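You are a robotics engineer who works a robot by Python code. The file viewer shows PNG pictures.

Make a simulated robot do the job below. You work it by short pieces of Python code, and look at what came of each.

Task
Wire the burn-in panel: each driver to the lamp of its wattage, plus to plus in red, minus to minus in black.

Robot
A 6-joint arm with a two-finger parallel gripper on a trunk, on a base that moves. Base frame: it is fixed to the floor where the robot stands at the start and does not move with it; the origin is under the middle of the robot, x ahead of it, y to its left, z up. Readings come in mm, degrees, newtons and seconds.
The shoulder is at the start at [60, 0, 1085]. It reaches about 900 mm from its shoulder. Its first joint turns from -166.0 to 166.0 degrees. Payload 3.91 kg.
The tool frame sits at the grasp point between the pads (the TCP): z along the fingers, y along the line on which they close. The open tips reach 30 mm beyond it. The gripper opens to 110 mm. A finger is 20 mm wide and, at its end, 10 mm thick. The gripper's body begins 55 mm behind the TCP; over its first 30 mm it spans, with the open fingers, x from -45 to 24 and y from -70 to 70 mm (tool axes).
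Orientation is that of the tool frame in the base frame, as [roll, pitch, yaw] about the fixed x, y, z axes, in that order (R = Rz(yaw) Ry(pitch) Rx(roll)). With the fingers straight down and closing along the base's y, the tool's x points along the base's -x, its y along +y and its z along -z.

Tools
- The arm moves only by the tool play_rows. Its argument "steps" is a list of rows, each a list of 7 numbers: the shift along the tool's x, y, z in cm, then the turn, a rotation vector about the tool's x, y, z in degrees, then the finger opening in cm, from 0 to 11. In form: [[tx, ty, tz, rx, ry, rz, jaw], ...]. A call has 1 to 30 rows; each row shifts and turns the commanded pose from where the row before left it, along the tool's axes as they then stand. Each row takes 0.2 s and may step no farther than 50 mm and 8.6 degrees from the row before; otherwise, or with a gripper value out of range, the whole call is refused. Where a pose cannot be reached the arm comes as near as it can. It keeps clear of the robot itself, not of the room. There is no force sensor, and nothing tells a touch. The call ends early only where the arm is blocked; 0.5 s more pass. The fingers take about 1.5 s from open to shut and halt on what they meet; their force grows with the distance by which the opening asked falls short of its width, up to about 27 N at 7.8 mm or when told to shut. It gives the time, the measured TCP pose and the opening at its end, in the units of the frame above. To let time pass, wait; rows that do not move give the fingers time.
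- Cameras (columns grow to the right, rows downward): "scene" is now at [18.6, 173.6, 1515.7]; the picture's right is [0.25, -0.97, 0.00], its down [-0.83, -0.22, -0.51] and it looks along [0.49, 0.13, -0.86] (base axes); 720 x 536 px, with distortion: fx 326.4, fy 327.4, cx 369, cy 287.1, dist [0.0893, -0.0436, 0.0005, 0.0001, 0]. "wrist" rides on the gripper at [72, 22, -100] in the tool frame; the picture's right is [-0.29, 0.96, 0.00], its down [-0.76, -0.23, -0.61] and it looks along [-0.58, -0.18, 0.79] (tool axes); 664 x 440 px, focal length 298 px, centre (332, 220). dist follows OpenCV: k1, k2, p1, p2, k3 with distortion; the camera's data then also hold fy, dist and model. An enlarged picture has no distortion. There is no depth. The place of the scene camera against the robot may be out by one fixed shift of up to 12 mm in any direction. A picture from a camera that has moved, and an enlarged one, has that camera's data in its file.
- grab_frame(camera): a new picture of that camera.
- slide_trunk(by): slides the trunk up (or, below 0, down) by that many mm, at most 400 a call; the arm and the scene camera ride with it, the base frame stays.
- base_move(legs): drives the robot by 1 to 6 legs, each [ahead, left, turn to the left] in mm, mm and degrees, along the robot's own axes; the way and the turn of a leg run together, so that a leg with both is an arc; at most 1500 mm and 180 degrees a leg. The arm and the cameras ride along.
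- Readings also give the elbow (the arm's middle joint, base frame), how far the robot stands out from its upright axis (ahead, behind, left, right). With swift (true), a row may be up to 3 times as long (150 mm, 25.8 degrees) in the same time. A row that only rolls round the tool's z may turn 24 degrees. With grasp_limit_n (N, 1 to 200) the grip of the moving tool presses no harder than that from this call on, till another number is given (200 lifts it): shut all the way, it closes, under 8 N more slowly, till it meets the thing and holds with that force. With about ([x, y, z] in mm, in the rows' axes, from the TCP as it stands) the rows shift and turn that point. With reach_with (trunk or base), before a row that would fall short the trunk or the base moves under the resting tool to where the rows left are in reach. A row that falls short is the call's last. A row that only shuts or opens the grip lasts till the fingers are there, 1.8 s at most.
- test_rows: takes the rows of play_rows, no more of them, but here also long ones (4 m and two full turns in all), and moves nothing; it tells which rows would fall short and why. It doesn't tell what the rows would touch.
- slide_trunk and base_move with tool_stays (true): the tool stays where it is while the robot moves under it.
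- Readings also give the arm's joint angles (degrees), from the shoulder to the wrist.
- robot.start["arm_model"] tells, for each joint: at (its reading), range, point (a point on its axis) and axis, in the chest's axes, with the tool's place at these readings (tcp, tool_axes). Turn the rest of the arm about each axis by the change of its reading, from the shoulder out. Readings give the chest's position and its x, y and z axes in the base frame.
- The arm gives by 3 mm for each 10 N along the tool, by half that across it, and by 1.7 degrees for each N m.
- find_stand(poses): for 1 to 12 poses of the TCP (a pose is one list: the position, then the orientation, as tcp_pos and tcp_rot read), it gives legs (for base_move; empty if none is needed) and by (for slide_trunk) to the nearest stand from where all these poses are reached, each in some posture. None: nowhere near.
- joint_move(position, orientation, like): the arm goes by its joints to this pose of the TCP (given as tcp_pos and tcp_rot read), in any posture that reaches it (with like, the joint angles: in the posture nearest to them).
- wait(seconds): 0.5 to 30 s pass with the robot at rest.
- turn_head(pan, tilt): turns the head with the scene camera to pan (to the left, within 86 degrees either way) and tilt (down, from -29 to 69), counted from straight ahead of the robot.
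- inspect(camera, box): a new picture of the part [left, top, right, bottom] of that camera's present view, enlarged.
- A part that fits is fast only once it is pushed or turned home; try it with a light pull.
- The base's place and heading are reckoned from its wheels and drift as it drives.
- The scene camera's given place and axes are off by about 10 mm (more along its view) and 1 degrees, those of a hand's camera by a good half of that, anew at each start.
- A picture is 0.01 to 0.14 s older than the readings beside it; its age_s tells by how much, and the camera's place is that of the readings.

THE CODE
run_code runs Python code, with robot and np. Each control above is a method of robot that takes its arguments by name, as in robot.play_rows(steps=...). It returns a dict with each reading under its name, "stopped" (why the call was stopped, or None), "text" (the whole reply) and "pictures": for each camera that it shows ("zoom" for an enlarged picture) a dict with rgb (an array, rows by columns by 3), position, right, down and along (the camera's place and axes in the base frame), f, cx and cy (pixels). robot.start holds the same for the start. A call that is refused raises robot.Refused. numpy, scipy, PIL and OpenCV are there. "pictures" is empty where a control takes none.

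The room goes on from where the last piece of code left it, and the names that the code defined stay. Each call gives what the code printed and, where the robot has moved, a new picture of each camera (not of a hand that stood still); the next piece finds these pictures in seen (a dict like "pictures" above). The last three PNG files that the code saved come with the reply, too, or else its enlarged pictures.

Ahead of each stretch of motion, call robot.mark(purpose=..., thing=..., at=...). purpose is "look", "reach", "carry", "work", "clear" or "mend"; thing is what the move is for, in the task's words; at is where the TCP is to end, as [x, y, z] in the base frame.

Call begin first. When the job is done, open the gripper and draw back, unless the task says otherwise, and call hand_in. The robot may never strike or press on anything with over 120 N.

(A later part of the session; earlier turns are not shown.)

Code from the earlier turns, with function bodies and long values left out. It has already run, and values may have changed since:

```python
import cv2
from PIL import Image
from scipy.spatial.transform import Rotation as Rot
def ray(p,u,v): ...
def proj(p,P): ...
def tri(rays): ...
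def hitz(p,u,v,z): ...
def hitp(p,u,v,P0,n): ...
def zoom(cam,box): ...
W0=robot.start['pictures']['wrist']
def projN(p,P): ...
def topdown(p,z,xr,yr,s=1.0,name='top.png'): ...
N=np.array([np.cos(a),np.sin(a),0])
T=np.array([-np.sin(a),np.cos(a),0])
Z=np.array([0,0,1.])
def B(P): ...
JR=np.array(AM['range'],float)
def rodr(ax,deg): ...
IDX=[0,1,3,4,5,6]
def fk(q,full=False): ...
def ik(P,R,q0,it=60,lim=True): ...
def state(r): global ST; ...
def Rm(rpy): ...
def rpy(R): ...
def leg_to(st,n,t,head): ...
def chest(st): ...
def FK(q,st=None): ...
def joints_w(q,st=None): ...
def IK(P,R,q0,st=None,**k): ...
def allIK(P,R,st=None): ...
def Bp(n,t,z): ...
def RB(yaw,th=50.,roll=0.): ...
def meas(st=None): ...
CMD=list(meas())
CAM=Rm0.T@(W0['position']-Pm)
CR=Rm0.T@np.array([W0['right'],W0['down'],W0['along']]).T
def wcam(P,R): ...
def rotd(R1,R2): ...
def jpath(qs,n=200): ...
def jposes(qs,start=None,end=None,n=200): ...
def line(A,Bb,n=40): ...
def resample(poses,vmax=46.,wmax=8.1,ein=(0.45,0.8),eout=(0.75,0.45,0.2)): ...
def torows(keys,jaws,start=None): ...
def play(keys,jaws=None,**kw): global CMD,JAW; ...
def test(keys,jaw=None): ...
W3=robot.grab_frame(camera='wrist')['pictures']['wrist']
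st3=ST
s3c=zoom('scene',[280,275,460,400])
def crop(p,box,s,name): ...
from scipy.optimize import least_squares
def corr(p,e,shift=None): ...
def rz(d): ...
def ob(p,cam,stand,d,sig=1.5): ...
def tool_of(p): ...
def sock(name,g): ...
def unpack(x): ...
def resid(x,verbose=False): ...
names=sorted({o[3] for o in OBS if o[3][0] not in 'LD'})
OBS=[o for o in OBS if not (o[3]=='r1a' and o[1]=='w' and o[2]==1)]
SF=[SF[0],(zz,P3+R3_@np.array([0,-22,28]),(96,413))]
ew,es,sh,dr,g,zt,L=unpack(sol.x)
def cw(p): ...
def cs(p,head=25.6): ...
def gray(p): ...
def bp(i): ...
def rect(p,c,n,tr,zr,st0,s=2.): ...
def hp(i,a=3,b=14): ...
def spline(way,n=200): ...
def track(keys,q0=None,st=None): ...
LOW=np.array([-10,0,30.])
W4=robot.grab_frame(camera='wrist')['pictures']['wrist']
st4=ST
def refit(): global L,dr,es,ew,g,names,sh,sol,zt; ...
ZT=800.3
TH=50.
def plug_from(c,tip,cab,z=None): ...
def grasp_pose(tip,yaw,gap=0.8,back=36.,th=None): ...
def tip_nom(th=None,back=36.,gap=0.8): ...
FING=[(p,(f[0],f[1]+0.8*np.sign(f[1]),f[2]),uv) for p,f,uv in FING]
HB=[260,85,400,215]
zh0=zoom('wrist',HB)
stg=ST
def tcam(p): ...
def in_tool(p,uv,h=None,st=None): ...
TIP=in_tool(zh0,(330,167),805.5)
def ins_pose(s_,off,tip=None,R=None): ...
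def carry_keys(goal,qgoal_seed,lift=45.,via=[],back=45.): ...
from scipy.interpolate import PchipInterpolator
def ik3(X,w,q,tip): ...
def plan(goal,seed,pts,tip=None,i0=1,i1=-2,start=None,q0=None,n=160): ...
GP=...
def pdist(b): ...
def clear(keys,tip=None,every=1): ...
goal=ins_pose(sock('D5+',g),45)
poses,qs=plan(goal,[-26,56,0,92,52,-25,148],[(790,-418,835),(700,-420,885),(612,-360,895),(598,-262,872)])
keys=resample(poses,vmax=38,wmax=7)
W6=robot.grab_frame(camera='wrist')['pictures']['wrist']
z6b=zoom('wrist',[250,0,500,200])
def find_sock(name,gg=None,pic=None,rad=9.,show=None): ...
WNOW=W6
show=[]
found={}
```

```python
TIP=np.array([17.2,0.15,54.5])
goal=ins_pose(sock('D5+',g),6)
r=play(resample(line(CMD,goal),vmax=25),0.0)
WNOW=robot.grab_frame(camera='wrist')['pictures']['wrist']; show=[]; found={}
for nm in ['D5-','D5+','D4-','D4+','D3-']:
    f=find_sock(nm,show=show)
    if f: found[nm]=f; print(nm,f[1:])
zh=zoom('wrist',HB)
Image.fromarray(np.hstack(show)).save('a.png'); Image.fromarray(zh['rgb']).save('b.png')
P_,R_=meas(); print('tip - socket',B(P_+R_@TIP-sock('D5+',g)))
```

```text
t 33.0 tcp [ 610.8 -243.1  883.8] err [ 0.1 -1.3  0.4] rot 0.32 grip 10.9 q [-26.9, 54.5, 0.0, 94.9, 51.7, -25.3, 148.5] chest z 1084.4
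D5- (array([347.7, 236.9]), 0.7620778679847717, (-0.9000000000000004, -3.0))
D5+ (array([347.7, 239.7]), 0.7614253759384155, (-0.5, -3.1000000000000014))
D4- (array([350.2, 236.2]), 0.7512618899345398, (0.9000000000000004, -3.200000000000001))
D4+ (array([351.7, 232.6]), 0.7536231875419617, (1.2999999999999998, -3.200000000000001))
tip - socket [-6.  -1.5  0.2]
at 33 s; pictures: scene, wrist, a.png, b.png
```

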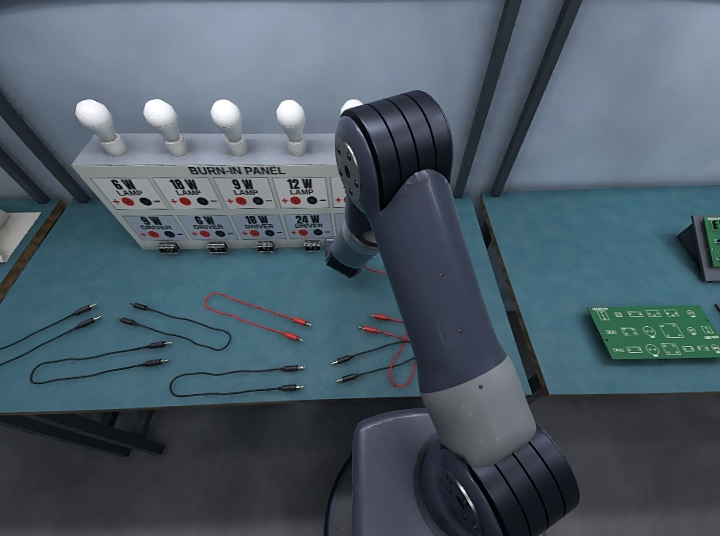

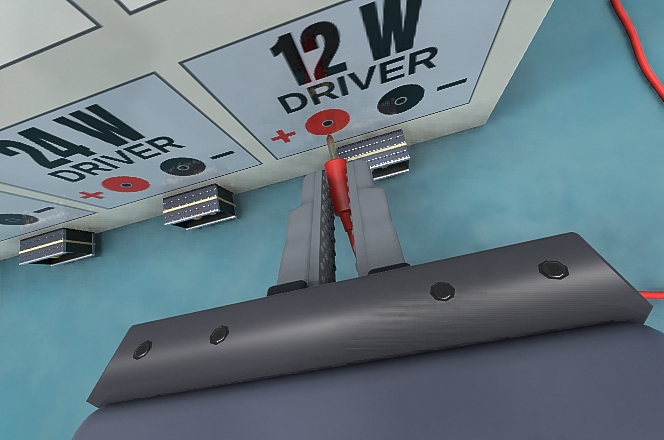

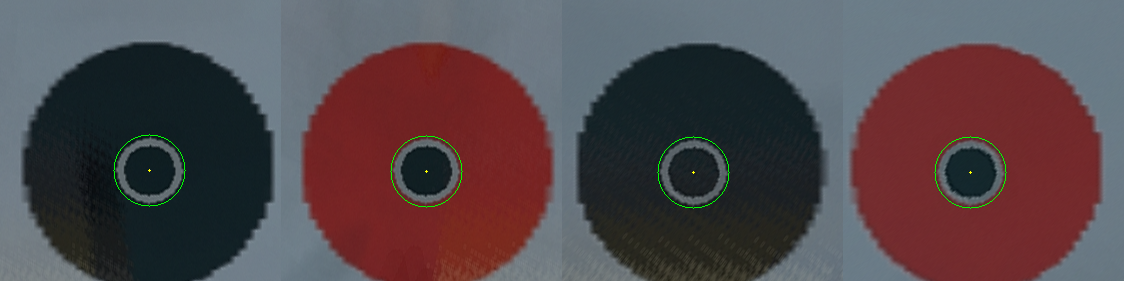

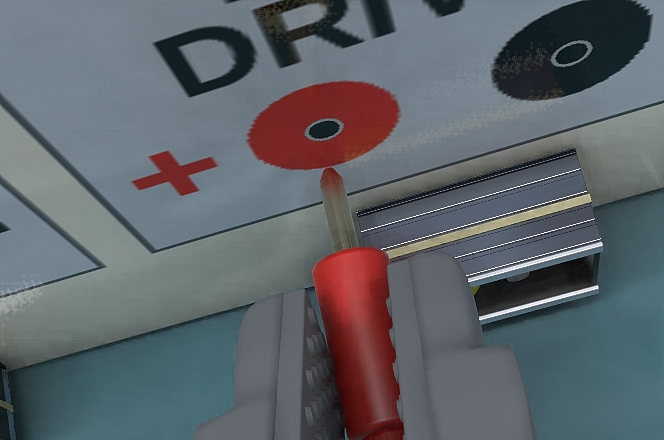

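```python
for nm,f in found.items(): ob(f[0],'w',1,{nm:f[1]},1.2)
def key_(p): return tuple(np.round(p['position'],1))+tuple(np.round(p['along'],3))
def BA(pitch_prior=None,verbose=True):
    global ew,es,sh,dr,g,zt,L,names
    old=dict(zip(names,L)); names=sorted({o[3] for o in OBS if o[3][0] not in 'LD'}); L0=[]
    for k in names:
        o=[o for o in OBS if o[3]==k][-1]; L0.append(old[k] if k in old else hitz(o[0],*o[4],800))
    grp=sorted({key_(o[0]) for o in OBS if o[1]=='w'}); gi=[grp.index(key_(o[0])) if o[1]=='w' else -1 for o in OBS]; nL=len(names)*3
    def res(x):
        ew,es,sh,dr,g,zt,L=unpack(x[:26+nL]); nu=x[26+nL:].reshape(-1,6); out=[]; cache={}
        for (p,cam,stand,k,uv,sig),j in zip(OBS,gi):
            X=sock(k,g) if k[0] in 'LD' else L[names.index(k)]
            if stand==0: X=rz(dr[2])@X+np.r_[dr[:2],0]
            if id(p) not in cache: cache[id(p)]=corr(p,ew+nu[j]) if cam=='w' else corr(p,es,rz(25.6*stand)@sh)
            out+=list((proj(cache[id(p)],X)-uv)/sig)
        for p,f,uv in FING:
            q=dict(p); q['position']=CAM; q['right'],q['down'],q['along']=CR.T; out+=list((proj(corr(q,ew),np.array(f))-uv)/(p['f']/150*0.8))
        for p,X,uv in SF: out+=list((proj(corr(p,es,rz(25.6)@sh),X)-uv)/6)
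        for k,X in zip(names,L):
            if k[0] in 'rk': out.append((X[2]-zt-6.3)/0.7)
            elif k in('panBR','benchBR'): out.append((X[2]-zt)/0.7)
        out.append((zt-800.3)/1.0); out.append((g[4]/g[3]-40/130)/0.002)
        if pitch_prior: out.append((g[3]-pitch_prior)/0.05)
        out+=list(ew/np.array([4,4,6,.6,.6,.6]))+list(es/np.array([7,7,12,1,1,1]))+list(sh/7)+list(dr/np.array([10,10,1]))+list((nu/np.array([.5,.5,.5,.12,.12,.12])).ravel())
        return np.array(out)
    s=least_squares(res,np.r_[ew,es,sh,dr,g,zt,np.ravel(L0),np.zeros(6*len(grp))],loss='soft_l1',f_scale=1.5,x_scale='jac',max_nfev=12)
    ew,es,sh,dr,g,zt,L=unpack(s.x[:26+nL])
    with np.printoptions(precision=2):
        print('ew',ew,'es',es,'sh',sh,'g',g,'zt',zt,'cost',s.cost); print(np.sqrt(np.diag(np.linalg.inv(s.jac.T@s.jac)))[:26]); 
        if verbose: print(s.x[26+nL:].reshape(-1,6))
import time; t0=time.time(); BA(); print(time.time()-t0)
def local(found,gg=None):
    gg=g if gg is None else gg; cams={k:cw(f[0]) for k,f in found.items()}
    def mk(x): return gg+np.r_[x[0],x[1],x[3],0,0,x[2],x[2]]
    def res(x): return np.r_[np.concatenate([(proj(cams[k],sock(k,mk(x)))-f[1])/1.5 for k,f in found.items()]),x[3]/0.3,x[:3]/10]
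    s=least_squares(res,np.zeros(4)); return mk(s.x),np.abs(s.fun[:-4]).max()*1.5
gl,e=local(found); print(gl,e,'tip - socket',B(P_+R_@TIP-sock('D5+',gl)))
```

```text
ew [-6.45  0.51 -5.23  0.24  0.6   0.45] es [ 5.58  6.11  2.55 -0.73  0.27  0.53] sh [-6.55  5.01  4.93] g [669.94  -0.96  -0.09 130.59  40.2  861.38 972.41] zt 799.8726985086666 cost 41.51736823341241
[0.38 0.47 0.79 0.12 0.09 0.08 4.13 2.   1.07 0.09 0.04 0.03 2.25 4.24 2.14 1.23 0.86 0.04 0.73 0.82 0.06 0.27 0.12 0.84 0.79 0.74]
[[ 0.22 -0.09 -0.04  0.05  0.16 -0.02]
 [-0.16  0.01 -0.12 -0.03 -0.04 -0.01]
 [ 0.11 -0.06  0.22 -0.01 -0.02  0.03]
 [-0.6  -0.76 -0.32  0.14 -0.12  0.01]
 [-0.    0.27  0.1  -0.06  0.   -0.01]
 [ 0.05  0.06 -0.03 -0.02  0.02  0.02]
 [ 0.03  0.09 -0.01 -0.01  0.01 -0.01]]
11.143419981002808
[668.5  -1.5  -0.  130.6  40.2 860.4 971.4] 0.30108390254872575 tip - socket [-4.9 -0.9  1.4]
at 33 s; pictures: none, as the robot has not moved
```

```python
with np.printoptions(precision=2):
    for p,st in [(W0,robot.start),(W3,st3),(W4,st4),(zh0,stg),(zh,ST)]:
        P,R=meas(st); A=np.array([p['right'],p['down'],p['along']]).T
        print(R.T@(p['position']-P),np.degrees(Rot.from_matrix(CR.T@R.T@A).as_rotvec()),'FK-tcp',B(FK(st['joint angles'],st)[0]-P))
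    print(zh['position'],zh['right'],zh['f'],zh['cx'],zh['cy'])
    for h in (805.5,806.5,807.5): print(h,in_tool(zh0,(330,167),h))
    print(B(tool_of(zh0)[0]),B(meas(stg)[0]))
```

```text
[ 71.7  22.5 -99.1] [ 0. -0.  0.] FK-tcp [ 0.46 -0.43  1.33]
[ 70.91  21.27 -99.45] [0.07 0.04 0.02] FK-tcp [-0.65 -0.21  0.06]
[ 70.57  21.97 -97.18] [-0.06  0.16 -0.03] FK-tcp [-0.32 -0.42 -0.21]
[ 68.75  20.25 -99.26] [ 0.16  0.08 -0.04] FK-tcp [-0.96 -0.8  -1.4 ]
[ 69.1   21.69 -98.46] [-0.11 -0.08 -0.15] FK-tcp [-0.06  1.45 -0.5 ]
[ 637.    24.6 1000.2] [ 0.26 -0.94 -0.22] 1010.3 338.8 456.9
805.5 [17.5   0.02 54.18]
806.5 [17.9   0.13 53.1 ]
807.5 [18.3   0.25 52.03]
[ 748.44 -447.18  826.97] [ 751.03 -447.69  829.1 ]
at 33 s; pictures: none, as the robot has not moved
```

```python
TIP=np.array([17.3,0.0,54.6])
Pt,Rt=tool_of(zh); err=B(Pt+Rt@TIP-sock('D5+',gl)); print(err)
robot.mark(purpose='work',thing='red plug into the 12 W driver plus',at=[float(v) for v in CMD[0]+23*N])
P0_=CMD[0]+1.3*Z-err[1]*T
r=play([(P0_+2*N,CMD[1]),(P0_+6*N,CMD[1]),(P0_+10.5*N,CMD[1])],0.0)
zh=zoom('wrist',HB)
```

```text
[-6.2  0.5 -1.1]
t 34.0 tcp [ 621.7 -243.3  883.7] err [ 0.5 -1.  -1. ] rot 0.32 grip 10.9 q [-26.2, 55.0, 0.0, 93.0, 53.3, -24.1, 146.1] chest z 1084.4
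at 34 s; pictures: scene, wrist, 096_zoom.png
```

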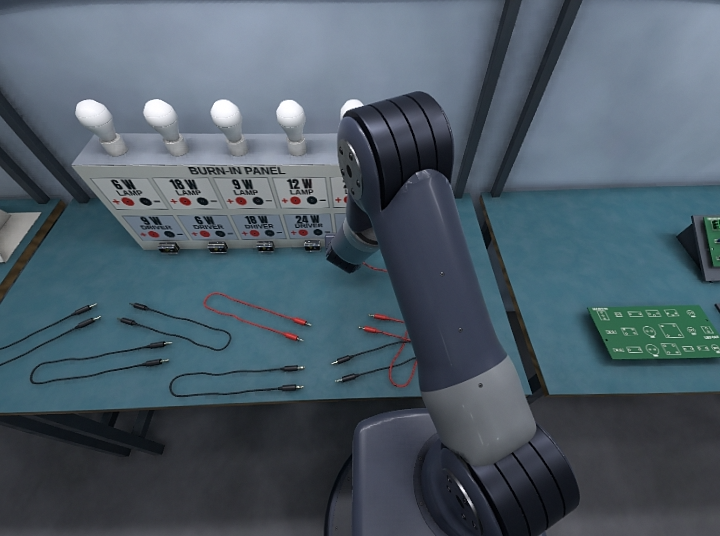

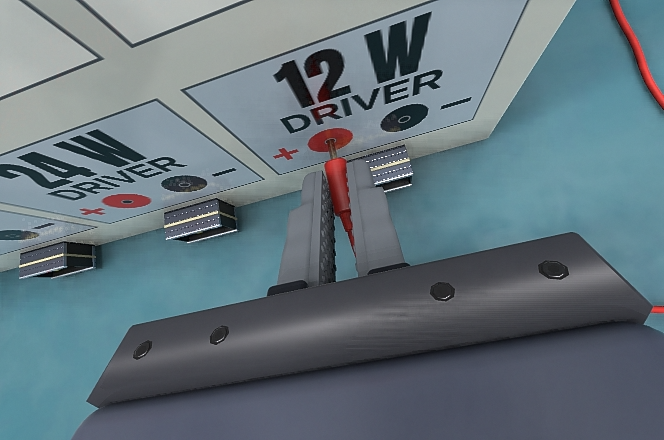

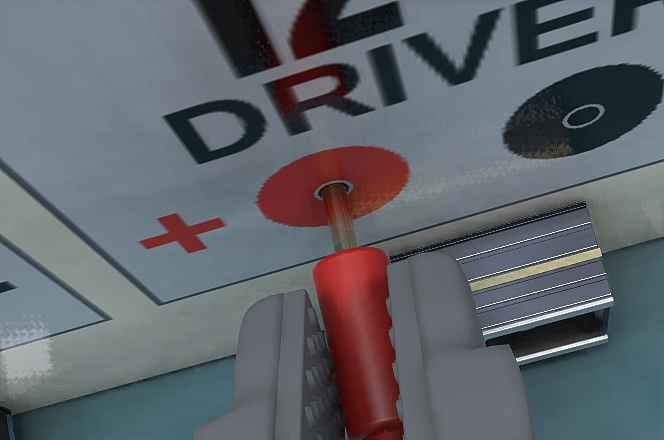

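```python
P0_=CMD[0].copy()
r=play([(P0_+5*N,CMD[1]),(P0_+11*N,CMD[1]),(P0_+15*N,CMD[1])],0.0)
zh=zoom('wrist',HB)
WNOW=robot.grab_frame(camera='wrist')['pictures']['wrist']
def measure(target,show=None,skip=()):
    found={}
    for row in 'DL':
        for col in range(1,6):
            for sg in '+-':
                nm=row+str(col)+sg
                if nm in skip or nm in PLUGGED or np.linalg.norm(sock(nm,GL)-sock(target,GL))>235: continue
                f=find_sock(nm,GL,show=show)
                if f and f[2]>0.55: found[nm]=f
    gl,e=local(found,GL); print('sockets',list(found),'fit px %.1f'%e,gl[[0,1,2,5]]); return gl,found
PLUGGED={'D5+'}; GL=gl
gl2,_=measure('D5+'); Pt,Rt=tool_of(zh); print('tip-socket',B(Pt+Rt@TIP-sock('D5+',gl2)))
Image.fromarray(zh['rgb']).save('a.png')
```

```text
t 34.8 tcp [ 630.9 -243.4  883.6] err [-5.3 -1.2 -1.1] rot 0.63 grip 10.9 q [-25.6, 55.7, 0.0, 90.8, 55.8, -22.6, 142.9] chest z 1083.9
sockets ['D4+', 'D4-', 'D5-'] fit px 0.9 [669.3  -1.6  -0.  861. ]
tip-socket [13.7 -0.3 -0.1]
at 35 s; pictures: scene, wrist, a.png
```

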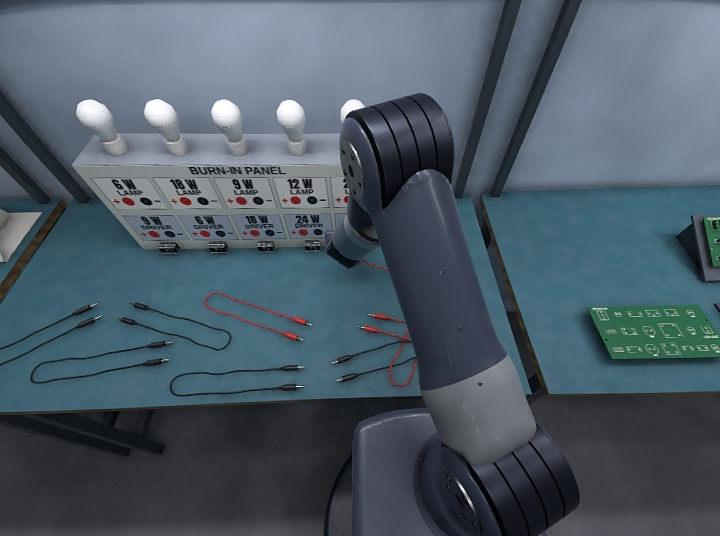

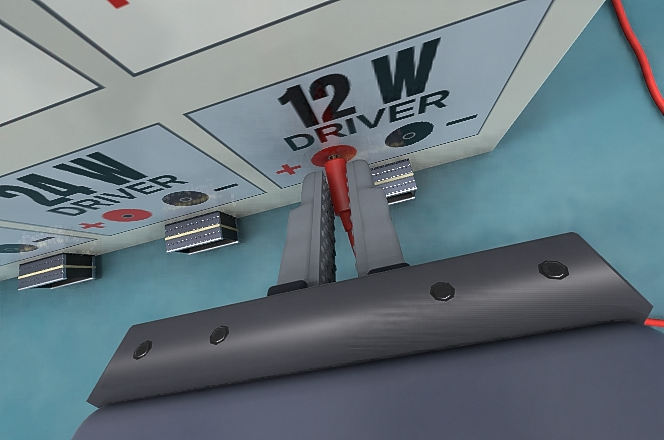

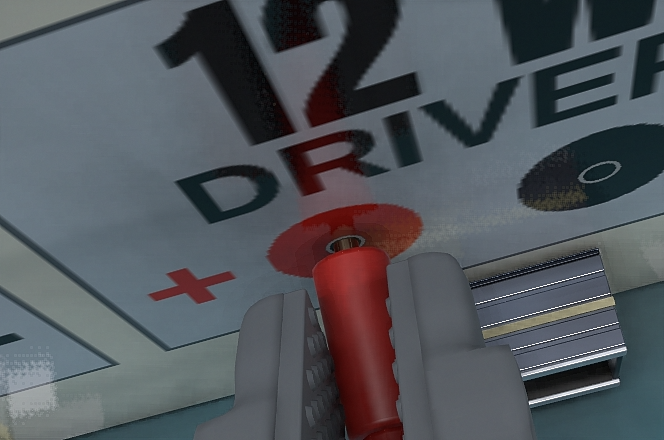

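```python
r=play([(CMD[0]+3*N,CMD[1])],0.0)
zh=zoom('wrist',HB); WNOW=robot.grab_frame(camera='wrist')['pictures']['wrist']
gl2,_=measure('D5+'); Pt,Rt=tool_of(zh); print('tip-socket',B(Pt+Rt@TIP-sock('D5+',gl2)))
Image.fromarray(zh['rgb']).save('a.png')
```

```text
t 35.3 tcp [ 635.1 -243.7  882.9] err [-4.1 -1.4 -1.8] rot 0.61 grip 10.9 q [-25.4, 56.0, 0.0, 90.1, 56.7, -22.3, 141.9] chest z 1083.8
sockets ['D4+', 'D4-', 'D5-'] fit px 1.3 [668.6  -2.2  -0.  860.6]
tip-socket [17.6 -0.3  0. ]
at 35 s; pictures: scene, wrist, a.png
```

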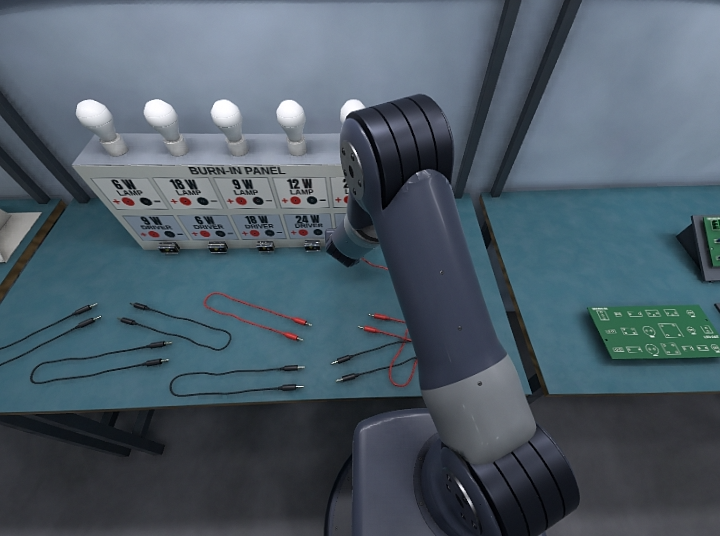

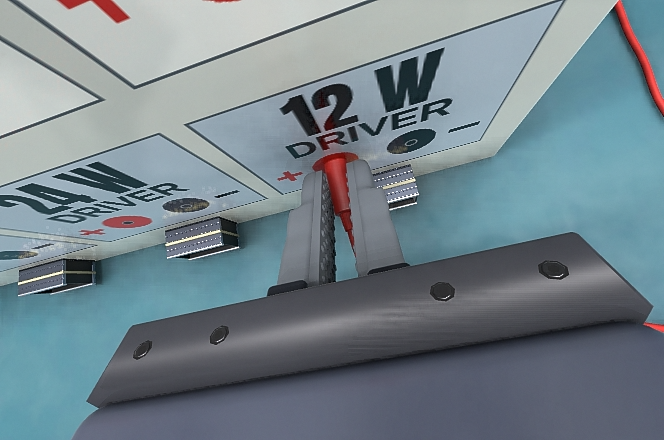

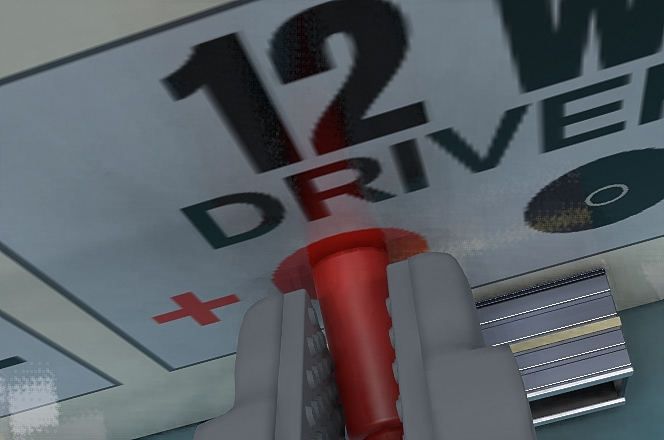

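```python
r=play([(CMD[0]-3.5*N,CMD[1]),(CMD[0]-6.3*N,CMD[1])],0.0)
zh=zoom('wrist',HB); WNOW=robot.grab_frame(camera='wrist')['pictures']['wrist']
gl2,_=measure('D5+'); Pt,Rt=tool_of(zh); print('tip-socket',B(Pt+Rt@TIP-sock('D5+',gl2)))
Image.fromarray(zh['rgb']).save('a.png')
```

```text
t 35.9 tcp [ 634.9 -243.8  882.4] err [ 1.9 -1.5 -2.3] rot 0.26 grip 10.9 q [-25.5, 55.9, 0.0, 90.7, 54.6, -23.1, 144.0] chest z 1085.0
sockets ['D4+', 'D4-', 'D5-'] fit px 0.9 [668.8  -1.7  -0.1 860.2]
tip-socket [17.7 -0.3 -0. ]
at 36 s; pictures: scene, wrist, a.png
```

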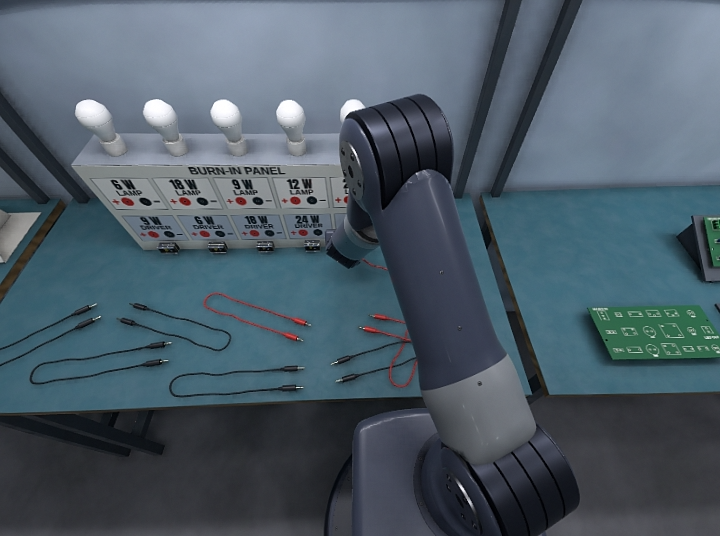

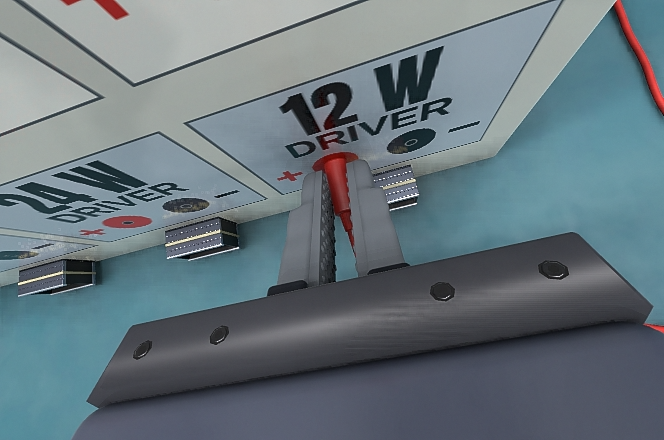

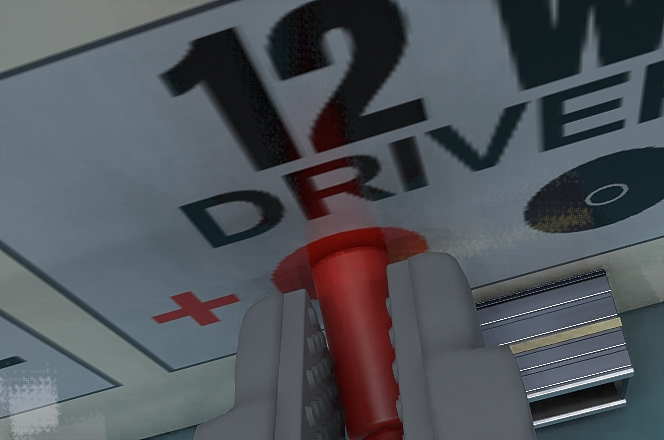

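```python
g=GL=gl2.copy(); g[0]=668.8; g[1]=-1.7; g[5]=860.5; g[6]=860.5+111.0; ZF=799.5-0.7
def dvec(yaw): return np.cos(np.radians(yaw))*N+np.sin(np.radians(yaw))*T
def hover_of(G,h=45): return (G[0]+h*Z-10*G[1][:,2],G[1])
def plan_pick(pl,seed,vias=[],h=45,th=None,out=45):
    G=grasp_pose(*pl,gap=0.2,th=th); H=hover_of(G,h)
    a_=B(CMD[0]+CMD[1]@LOW-out*CMD[1][:,2]); b_=B(H[0]+H[1]@LOW+18*Z-6*H[1][:,2])
    poses,qs=plan(H,seed,[a_]+list(vias)+[b_],tip=LOW)
    keys=resample(poses,vmax=42,wmax=7.8); return G,keys
def release(thing,w=2.3):
    robot.mark(purpose='clear',thing=thing,at=[float(v) for v in CMD[0]-45*CMD[1][:,2]])
    play([(CMD[0]+1.5*N,CMD[1])],w)
PB=[270,110,440,260]
def go_pick(G,keys,thing,w=2.5):
    global WNOW,zp_
    robot.mark(purpose='reach',thing=thing,at=[float(v) for v in G[0]])
    play(keys,w); WNOW=robot.grab_frame(camera='wrist')['pictures']['wrist']; zp_=zoom('wrist',PB)
c=cs(s3c); pl=plug_from(c,(352,181),(437,197))
G,keys=plan_pick(pl,[9,59,0,114,92,49,9],[(520,-270,915)]); clear(keys,LOW,2); print(len(keys),test(keys))
```

```text
plug tip [ 438.  -283.2  805.8] yaw 76.1 len 53.8
q from [-25.7  55.8   0.   91.   54.2 -23.3 144.6] to [ 11.   49.8   0.  114.6  79.1  51.3  20. ] ik err 0.0 limit margin 27.4
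tip [ 637. -242.  870.] tilt 50 hand: over bench 70, from panel 19
tip [ 600. -243.  894.] tilt 46 hand: over bench 92, from panel 52
tip [ 570. -251.  905.] tilt 40 hand: over bench 102, from panel 75
tip [ 538. -263.  913.] tilt 35 hand: over bench 110, from panel 103
tip [ 506. -277.  914.] tilt 33 hand: over bench 111, from panel 128
tip [ 462. -304.  904.] tilt 35 hand: over bench 103, from panel 156
tip [ 430. -327.  883.] tilt 45 hand: over bench 82, from panel 186
tip [ 427. -327.  860.] tilt 50 hand: over bench 59, from panel 189
tip [ 428. -325.  852.] tilt 50 hand: over bench 52, from panel 188
16 every row is in reach
at 36 s; pictures: scene, wrist
```

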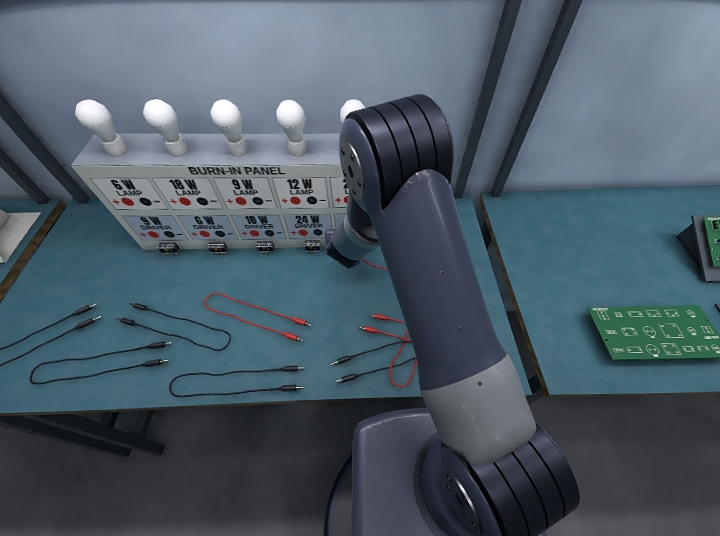

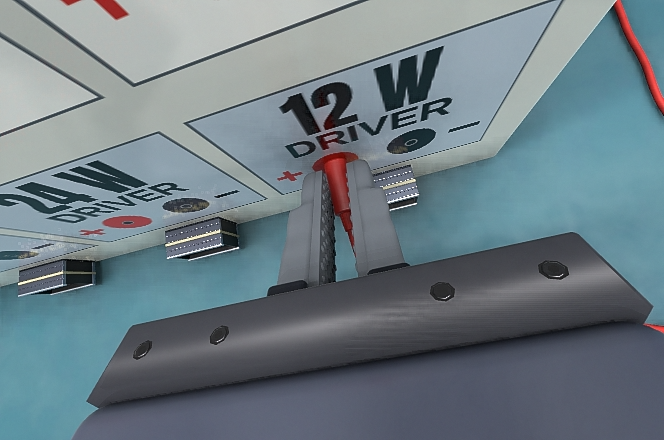

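```python
release('red plug in the 12 W driver plus')
go_pick(G,keys,'second red lead, first plug')
```

```text
t 36.6 tcp [ 634.3 -241.9  883. ] err [-0.1  0.3 -1.7] rot 0.22 grip 22.6 q [-25.7, 56.0, 0.0, 90.5, 55.2, -23.1, 143.5] chest z 1085.1
t 40.1 tcp [ 423.5 -342.4  877.1] err [-0.1 -1.3 -1.8] rot 0.24 grip 25.0 q [11.1, 50.0, 0.0, 114.4, 78.8, 51.3, 20.3] chest z 1083.7
at 40 s; pictures: scene, wrist, 124_zoom.png
```

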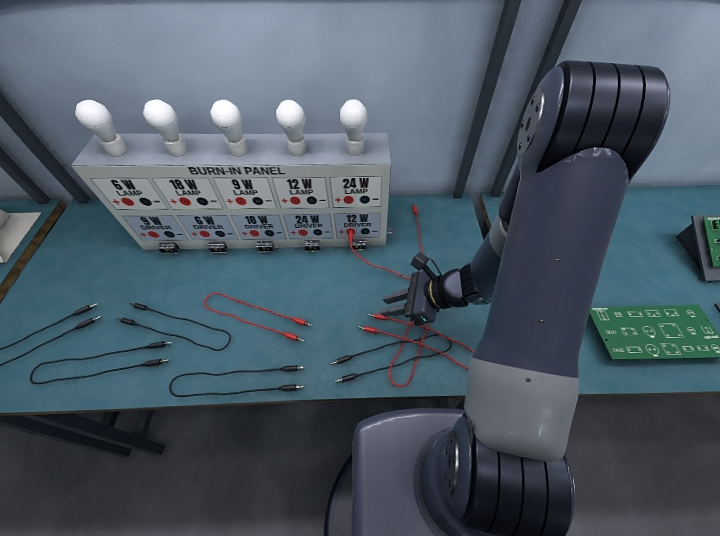

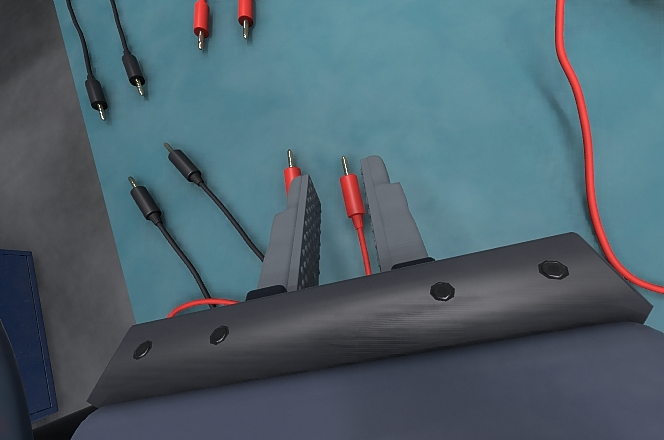

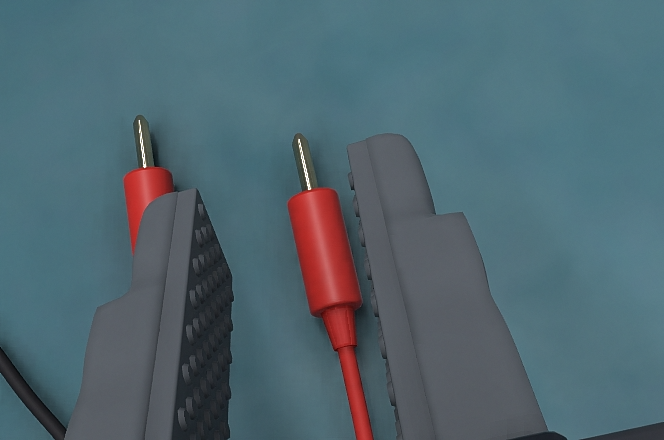

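```python
def do_grasp(tipuv,cabuv,th=None,w=2.5,pl=None):
    global HREL,zh0,TIP,THN
    THN=th or TH
    pl=pl or plug_from(cw(zp_),tipuv,cabuv); G=grasp_pose(*pl,gap=0.0,th=THN)
    mid=(G[0]+14*Z,G[1])
    play(resample(spline([tuple(CMD),mid,G]),vmax=28),w); play([tuple(CMD)],0.0)
    zh0=zoom('wrist',HB)
    hs=[806.7-meas()[0][2],805.8-tool_of(zh0)[0][2],806.0-CMD[0][2]]; HREL=np.mean(hs); print('axis rel. TCP',np.round(hs,1))
    t=np.radians(THN); up=np.array([np.sin(t),0,-np.cos(t)]); d=np.array([np.cos(t),0,np.sin(t)])
    TIP=LOW+36*d+(HREL-LOW@up)*up
def tip_from(pic,uv):
    t=np.radians(THN); up=np.array([np.sin(t),0,-np.cos(t)]); return hitp(tcam(pic),*uv,HREL*up,up)
def plan_carry(name,seed,vias,off=9.,lift=28,roll=0.,appr=45,rise=10):
    goal=ins_pose(sock(name,GL),off,R=RB(GL[2],THN,roll)); s_=B(sock(name,GL))
    poses,qs=plan(goal,seed,[B(CMD[0]+CMD[1]@TIP+lift*Z)]+list(vias)+[s_+[-off-appr,0,rise]])
    return resample(poses,vmax=38,wmax=7.2)
def go_carry(name,keys,thing):
    global WNOW,zh,GL,FOUND
    robot.mark(purpose='carry',thing=thing,at=[float(v) for v in keys[-1][0]+26*N])
    play(keys,0.0); look_sock(name)
def look_sock(name):
    global WNOW,zh,GL,FOUND
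    WNOW=robot.grab_frame(camera='wrist')['pictures']['wrist']
    GL,FOUND=measure(name); zh=zoom('wrist',HB)
    im=np.ascontiguousarray(zh['rgb'].copy()); u=proj(tcam(zh),TIP); s_=proj(cw(zh),sock(name,GL)); print('expected tip px',u,'socket px',s_)
    cv2.circle(im,tuple(int(round(v)) for v in s_),2,(0,255,0),-1)
    Image.fromarray(im).save('a.png')
do_grasp((298,133),(345,349))
keys=plan_carry('D3+',[-50,72,0,52,113,-39,98],[(480,-190,880),(560,-50,885)]); clear(keys,None,2); print(len(keys),test(keys))
Image.fromarray(zh0['rgb']).save('a.png')
```

```text
plug tip [ 438.6 -282.2  805.8] yaw 75.4 len 54.7
t 41.4 tcp [ 425.7 -334.3  826.8] err [ 0.2 -1.4 -0.4] rot 0.12 grip 25.0 q [9.5, 59.4, 0.0, 111.8, 86.4, 50.0, 11.6] chest z 1083.7
t 42.1 tcp [ 425.5 -334.5  826.8] err [-0.  -1.6 -0.4] rot 0.12 grip 10.8 q [9.6, 59.4, 0.0, 111.9, 86.5, 50.0, 11.4] chest z 1083.7
axis rel. TCP [-20.1 -20.5 -21.2]
q from [  9.4  59.2   0.  112.1  86.8  49.9  11.3] to [-50.8  69.9   0.   56.5 110.8 -38.8 101.2] ik err 0.0 limit margin 34.8
tip [ 439. -282.  823.] tilt 50 hand: over bench 16, from panel 185
tip [ 449. -258.  861.] tilt 42 hand: over bench 58, from panel 178
tip [ 476. -198.  879.] tilt 36 hand: over bench 79, from panel 160
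tip [ 508. -137.  883.] tilt 34 hand: over bench 83, from panel 148
tip [537. -85. 885.] tilt 37 hand: over bench 83, from panel 131
tip [564. -44. 885.] tilt 41 hand: over bench 80, from panel 113
tip [588.  -2. 879.] tilt 46 hand: over bench 72, from panel 96
tip [613.  18. 871.] tilt 50 hand: over bench 64, from panel 79
tip [653.  18. 862.] tilt 50 hand: over bench 55, from panel 39
tip [660.  18. 860.] tilt 50 hand: over bench 54, from panel 32
18 every row is in reach
at 42 s; pictures: scene, wrist, a.png
```

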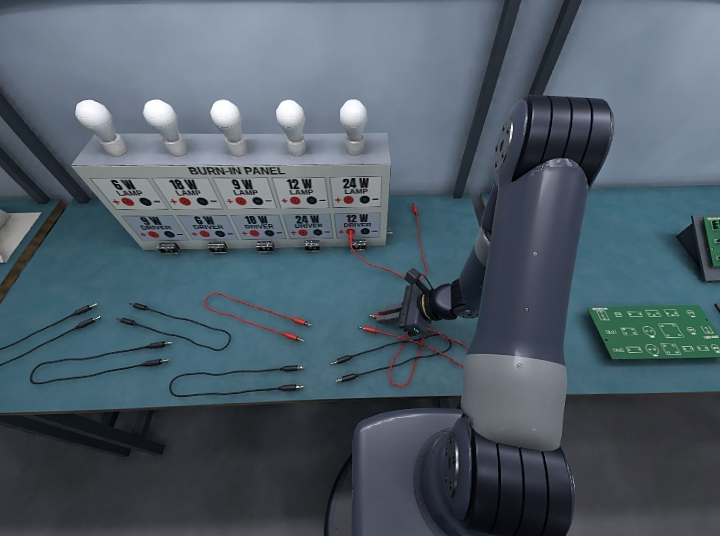

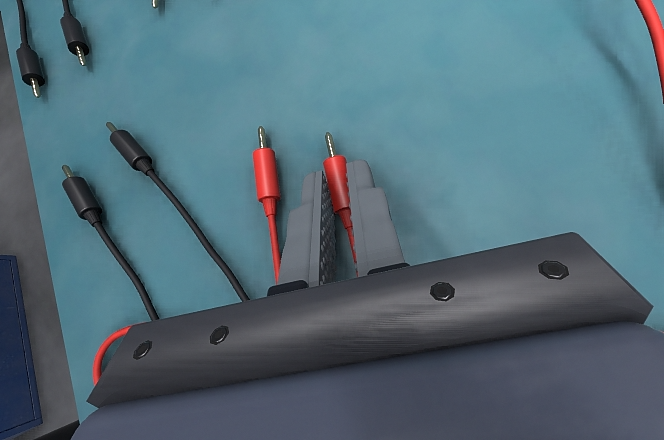

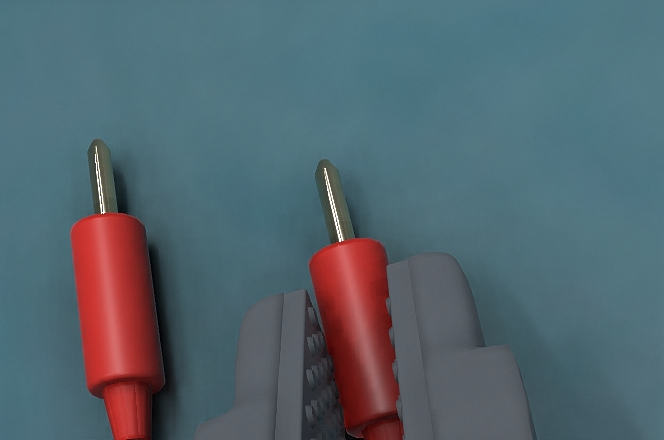

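```python
go_carry('D3+',keys,'red plug to the 18 W driver plus')
```

```text
t 46.1 tcp [607.9  16.9 879.6] err [ 0.6 -1.6 -1.5] rot 0.22 grip 10.8 q [-50.6, 69.9, 0.0, 56.7, 111.0, -38.5, 101.2] chest z 1084.5
sockets ['D2+', 'D2-', 'D3+', 'D3-', 'D4+'] fit px 1.5 [668.7  -3.3   0.  861.3]
expected tip px [329.  165.8] socket px [318.  101.3]
at 46 s; pictures: scene, wrist, a.png
```

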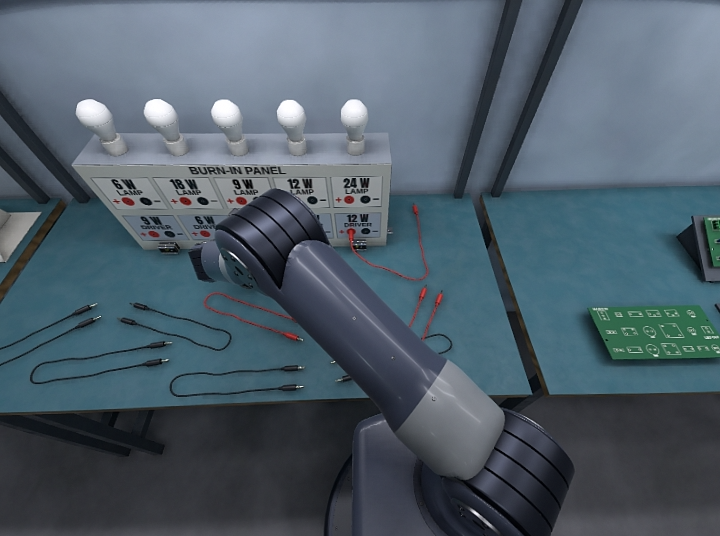

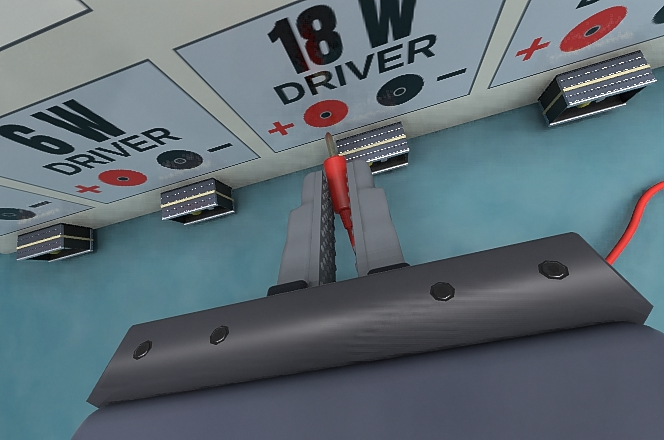

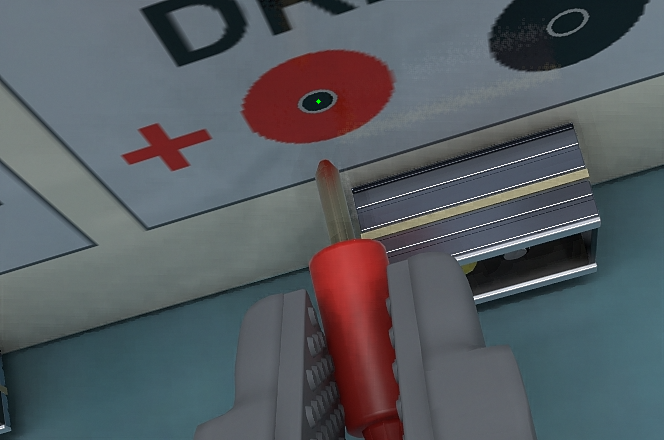

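```python
def depth(name):
    global WNOW
    WNOW=robot.grab_frame(camera='wrist')['pictures']['wrist']
    found={}
    for nm in FOUND:
        if nm==name: continue
        f=find_sock(nm,GL,rad=6)
        if f and f[2]>0.5: found[nm]=f
    z_=zoom('wrist',HB); Pt,Rt=tool_of(z_)
    gl=local(found,GL)[0] if len(found)>=2 else GL
    return B(Pt+Rt@TIP-sock(name,gl)),z_,len(found)
def slip(a,b):
    ga=gray(a);gb=gray(b); t=ga[385:428,352:396]; m=cv2.matchTemplate(gb[360:440,335:412],t,cv2.TM_CCOEFF_NORMED); _,v,_,(j,i)=cv2.minMaxLoc(m); return j-17,i-25,round(v,2)
def insert(name,tipuv,thing,dz=0.,go=True):
    global TIP
    TIP=tip_from(zh,tipuv); Pt,Rt=tool_of(zh); err=B(Pt+Rt@TIP-sock(name,GL)); print('TIP',TIP,'err',err)
    robot.mark(purpose='work',thing=thing,at=[float(v) for v in CMD[0]+(17.6-err[0])*N])
    Nn=rz(GL[2])@N; P0=CMD[0]-err[0]*Nn-err[1]*T-(err[2]+dz)*Z; R=CMD[1]
    play([(P0+min(-3.5,err[0]/2)*Nn,R),(P0-1*Nn,R),(P0+2*Nn,R),(P0+4.5*Nn,R)],0.0)
    d,z1_,n=depth(name); s_=slip(zh,z1_); print('started',d,n,'slip',s_); Image.fromarray(z1_['rgb']).save('a.png')
    if d[0]<2.3 or abs(s_[0])>3 or abs(s_[1])>3 or not go: print('NOT PRESSED'); return False
    return press(name,d)
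def press(name,d):
    Nn=rz(GL[2])@N; R=CMD[1]; P0=CMD[0]-4.5*Nn
    play([(P0+10*Nn,R),(P0+16*Nn,R),(P0+21*Nn,R),(P0+23.5*Nn,R)],0.0)
    d,z2_,n=depth(name); s_=slip(zh,z2_); print('pressed',d,n,'slip',s_); Image.fromarray(z2_['rgb']).save('b.png')
    if d[0]<16.3: print('NOT HOME'); return False
    return pull(name)
def pull(name):
    Nn=rz(GL[2])@N; R=CMD[1]; lag=(CMD[0]-meas()[0])@Nn; P0=CMD[0].copy()
    play([(P0-(lag*0.7)*Nn,R),(P0-(lag+2.2)*Nn,R)],0.0)
    d,z3_,n=depth(name); s_=slip(zh,z3_); print('pulled',d,n,'slip',s_); Image.fromarray(z3_['rgb']).save('b.png')
    ok=d[0]>16.3
    if ok: PLUGGED.add(name)
    print('HOLDS' if ok else 'LOOSE'); return ok
insert('D3+',(324,160),'red plug into the 18 W driver plus')
```

```text
TIP [18.8 -0.6 54.5] err [-8.7  1.5 -2.8]
t 47.2 tcp [621.3  16.6 883.1] err [ 0.9 -0.4 -0.8] rot 0.22 grip 10.8 q [-49.6, 70.5, 0.0, 54.6, 112.4, -38.2, 98.6] chest z 1084.5
started [4.4 0.1 0.3] 4 slip (0, 0, 1.0)
t 48.2 tcp [634.1  16.2 883.5] err [-5.3 -0.8 -0.4] rot 0.71 grip 10.8 q [-48.5, 71.9, 0.0, 51.2, 115.3, -38.3, 94.4] chest z 1084.7
pressed [17.6  0.3  0.3] 4 slip (0, 1, 0.99)
t 48.9 tcp [633.8  16.1 883. ] err [ 1.9 -0.9 -0.9] rot 0.11 grip 10.5 q [-48.7, 71.7, 0.0, 52.0, 113.6, -38.1, 96.2] chest z 1084.1
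pulled [17.6  0.3  0.3] 4 slip (0, 0, 0.99)
HOLDS
at 49 s; pictures: scene, wrist, a.png, b.png
```

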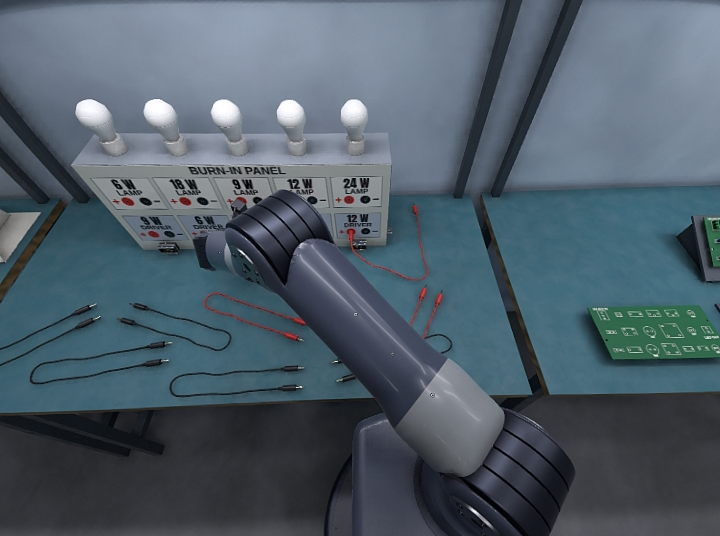

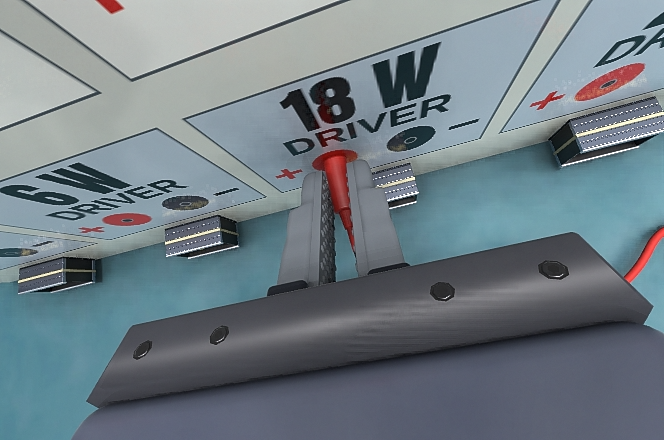

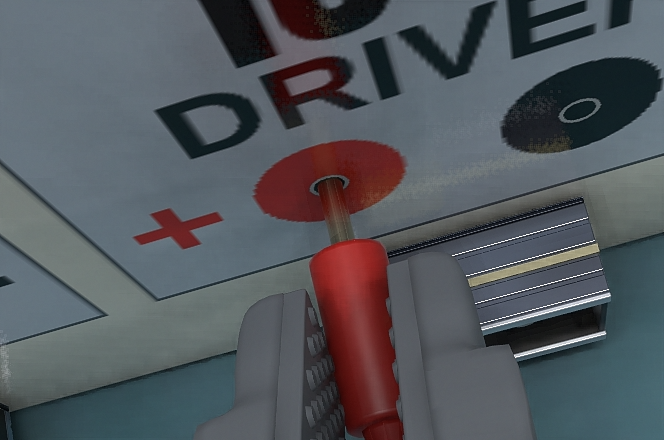

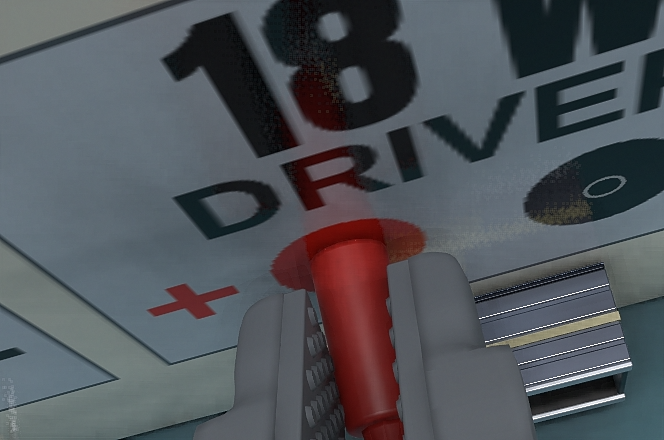

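```python
c=cs(s3c)
pk4b=plug_from(c,(100,391),(2,396)); pk4a=plug_from(c,(95,467),(-5,472)); pr3b=plug_from(c,(585,60),(561,124)); pr3a=plug_from(c,(648,82),(623,149)); pk5b=plug_from(c,(202,378),(292,346)); pk5a=plug_from(c,(220,446),(315,421))
for nm,pl in [('k4b',pk4b),('k4a',pk4a),('r3b',pr3b),('r3a',pr3a),('k5b',pk5b)]:
    for dy in (0,8,-8):
        G=grasp_pose(pl[0],pl[1]+dy); print(nm,dy,[q[[0,4,5,6]] for q in allIK(*G)],'hover',[q[[4,5,6]] for q in allIK(*hover_of(G))])
```

```text
plug tip [ 306.7 -137.   805.8] yaw -88.7 len 55.0
plug tip [ 263.6 -137.7  805.8] yaw -88.9 len 54.3
plug tip [ 524.8 -440.1  805.8] yaw -23.9 len 53.8
plug tip [ 506.1 -479.1  805.8] yaw -25.3 len 55.6
plug tip [ 312.6 -194.3  805.8] yaw 109.0 len 54.2
plug tip [ 273.1 -205.6  805.8] yaw 103.4 len 54.0
k4b 0 [array([-66.3, -19.7,  90.8, -17.7]), array([-66.3, 160.3, -90.8, 162.2])] hover [array([-19.5,  95.6, -19.2]), array([160.5, -95.6, 160.8])]
k4b 8 [array([-69. , -23.5,  87.4, -20.3]), array([-69. , 156.5, -87.4, 159.7])] hover [array([-23.2,  92.1, -22. ]), array([156.8, -92.1, 158. ])]
k4b -8 [array([-63.6, -15.9,  93.8, -14.8])] hover [array([-15.8,  98.6, -16. ])]
k4a 0 [array([-70.4, -16.5,  89. , -14.1]), array([-70.4, 163.5, -89.1, 165.9])] hover [array([-16.4,  94. , -15.4]), array([163.6, -94.1, 164.6])]
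k4a 8 [array([-73.3, -20.3,  86.2, -16.6]), array([-73.3, 159.7, -86.2, 163.3])] hover [array([-20. ,  91.2, -18.2]), array([160. , -91.2, 161.8])]
k4a -8 [array([-67.5, -12.8,  91.4, -11.3])] hover [array([-12.7,  96.4, -12.2])]
r3b 0 [array([ -16.2, -140.7,   49.4,   -0.5])] hover [array([-135.4,   44.5,   -6.7])]
r3b 8 [array([ -10.9, -155.2,   51.9,    1.3])] hover [array([-151.8,   45.9,   -2.8])]
r3b -8 [array([ -20.4, -125.8,   47.3,   -4.6])] hover [array([-119.2,   43.9,  -12.4]), array([ 60.8, -44. , 167.7])]
r3a 0 [array([  -9.7, -147.8,   53.1,    2.7])] hover [array([-143.5,   47.3,   -2.4])]
r3a 8 [array([  -3.5, -162. ,   56. ,    2.7])] hover [array([-159.6,   49.3,   -0.2])]
r3a -8 [array([ -14.7, -133.3,   50.1,    0.3])] hover [array([-127.3,   45.7,   -6.9])]
k5b 0 [array([  -7.4, -108.6,  -52.1, -170.7]), array([-7.5, 71.5, 52.1,  9.3])] hover [array([-114.8,  -55. , -162.6]), array([65.3, 55. , 17.4])]
k5b 8 [array([  -8.9, -117.8,  -54.9, -166.1]), array([-8.9, 62.2, 54.9, 13.9])] hover [array([-122.7,  -58.6, -159.3]), array([57.3, 58.6, 20.7])]
k5b -8 [array([-6.6, 82.3, 50.4,  3.3])] hover [array([-105.3,  -52.1, -167.2]), array([74.8, 52.1, 12.8])]
at 49 s; pictures: none, as the robot has not moved
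```

```python
pl=(pk4a[0],pk4a[1]+6)
G,keys=plan_pick(pl,[-73,70,0,70,160,-87,163],[(450,-40,915)]); clear(keys,LOW,2); print(len(keys),test(keys))
print(robot.test_rows(steps=torows(keys+[G],2.5))['text'])
```

```text
q from [-48.9  71.6   0.   51.9 113.8 -38.3  96. ] to [-73.   64.    0.   71.  160.9 -91.9 162.5] ik err 0.0 limit margin 3.0
tip [636.  17. 870.] tilt 50 hand: over bench 70, from panel 20
tip [584.  13. 895.] tilt 48 hand: over bench 94, from panel 68
tip [527.  -9. 908.] tilt 44 hand: over bench 105, from panel 119
tip [466. -35. 915.] tilt 41 hand: over bench 111, from panel 175
tip [393. -54. 912.] tilt 39 hand: over bench 110, from panel 245
tip [311. -71. 901.] tilt 42 hand: over bench 100, from panel 312
tip [262. -85. 882.] tilt 48 hand: over bench 82, from panel 348
tip [258. -93. 860.] tilt 50 hand: over bench 60, from panel 347
tip [258. -95. 852.] tilt 50 hand: over bench 52, from panel 347
16 every row is in reach
every row is in reach
at 49 s; pictures: scene, wrist
```

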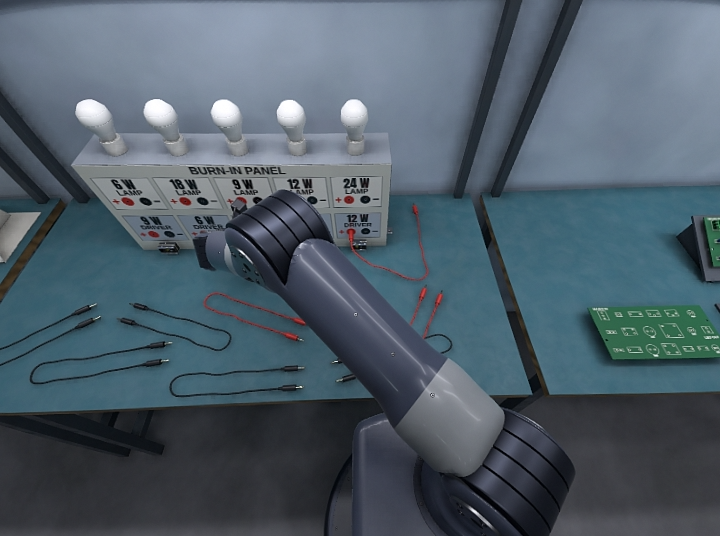

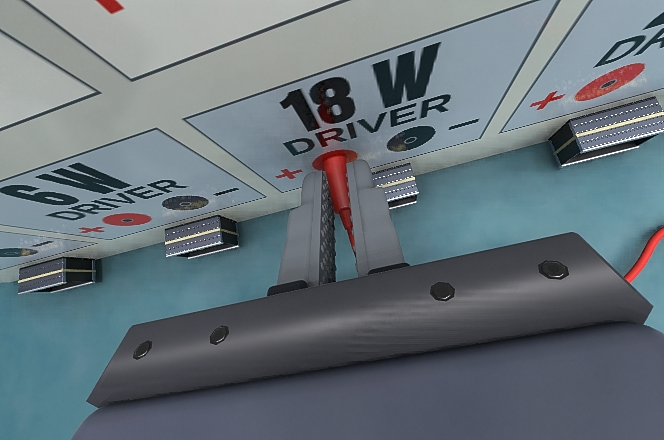

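```python
release('red plug in the 18 W driver plus')
go_pick(G,keys,'first black lead, first plug')
```

```text
t 49.6 tcp [634.2  17.2 882.3] err [ 0.8  0.1 -1.6] rot 0.18 grip 22.8 q [-48.6, 71.9, 0.0, 51.7, 113.8, -38.1, 95.8] chest z 1084.1
t 53.2 tcp [256.2 -78.2 877.2] err [ 0.1  0.1 -1.7] rot 0.30 grip 24.9 q [-72.9, 64.2, 0.0, 71.1, 161.0, -91.7, 162.5] chest z 1083.5
at 53 s; pictures: scene, wrist, 168_zoom.png
```

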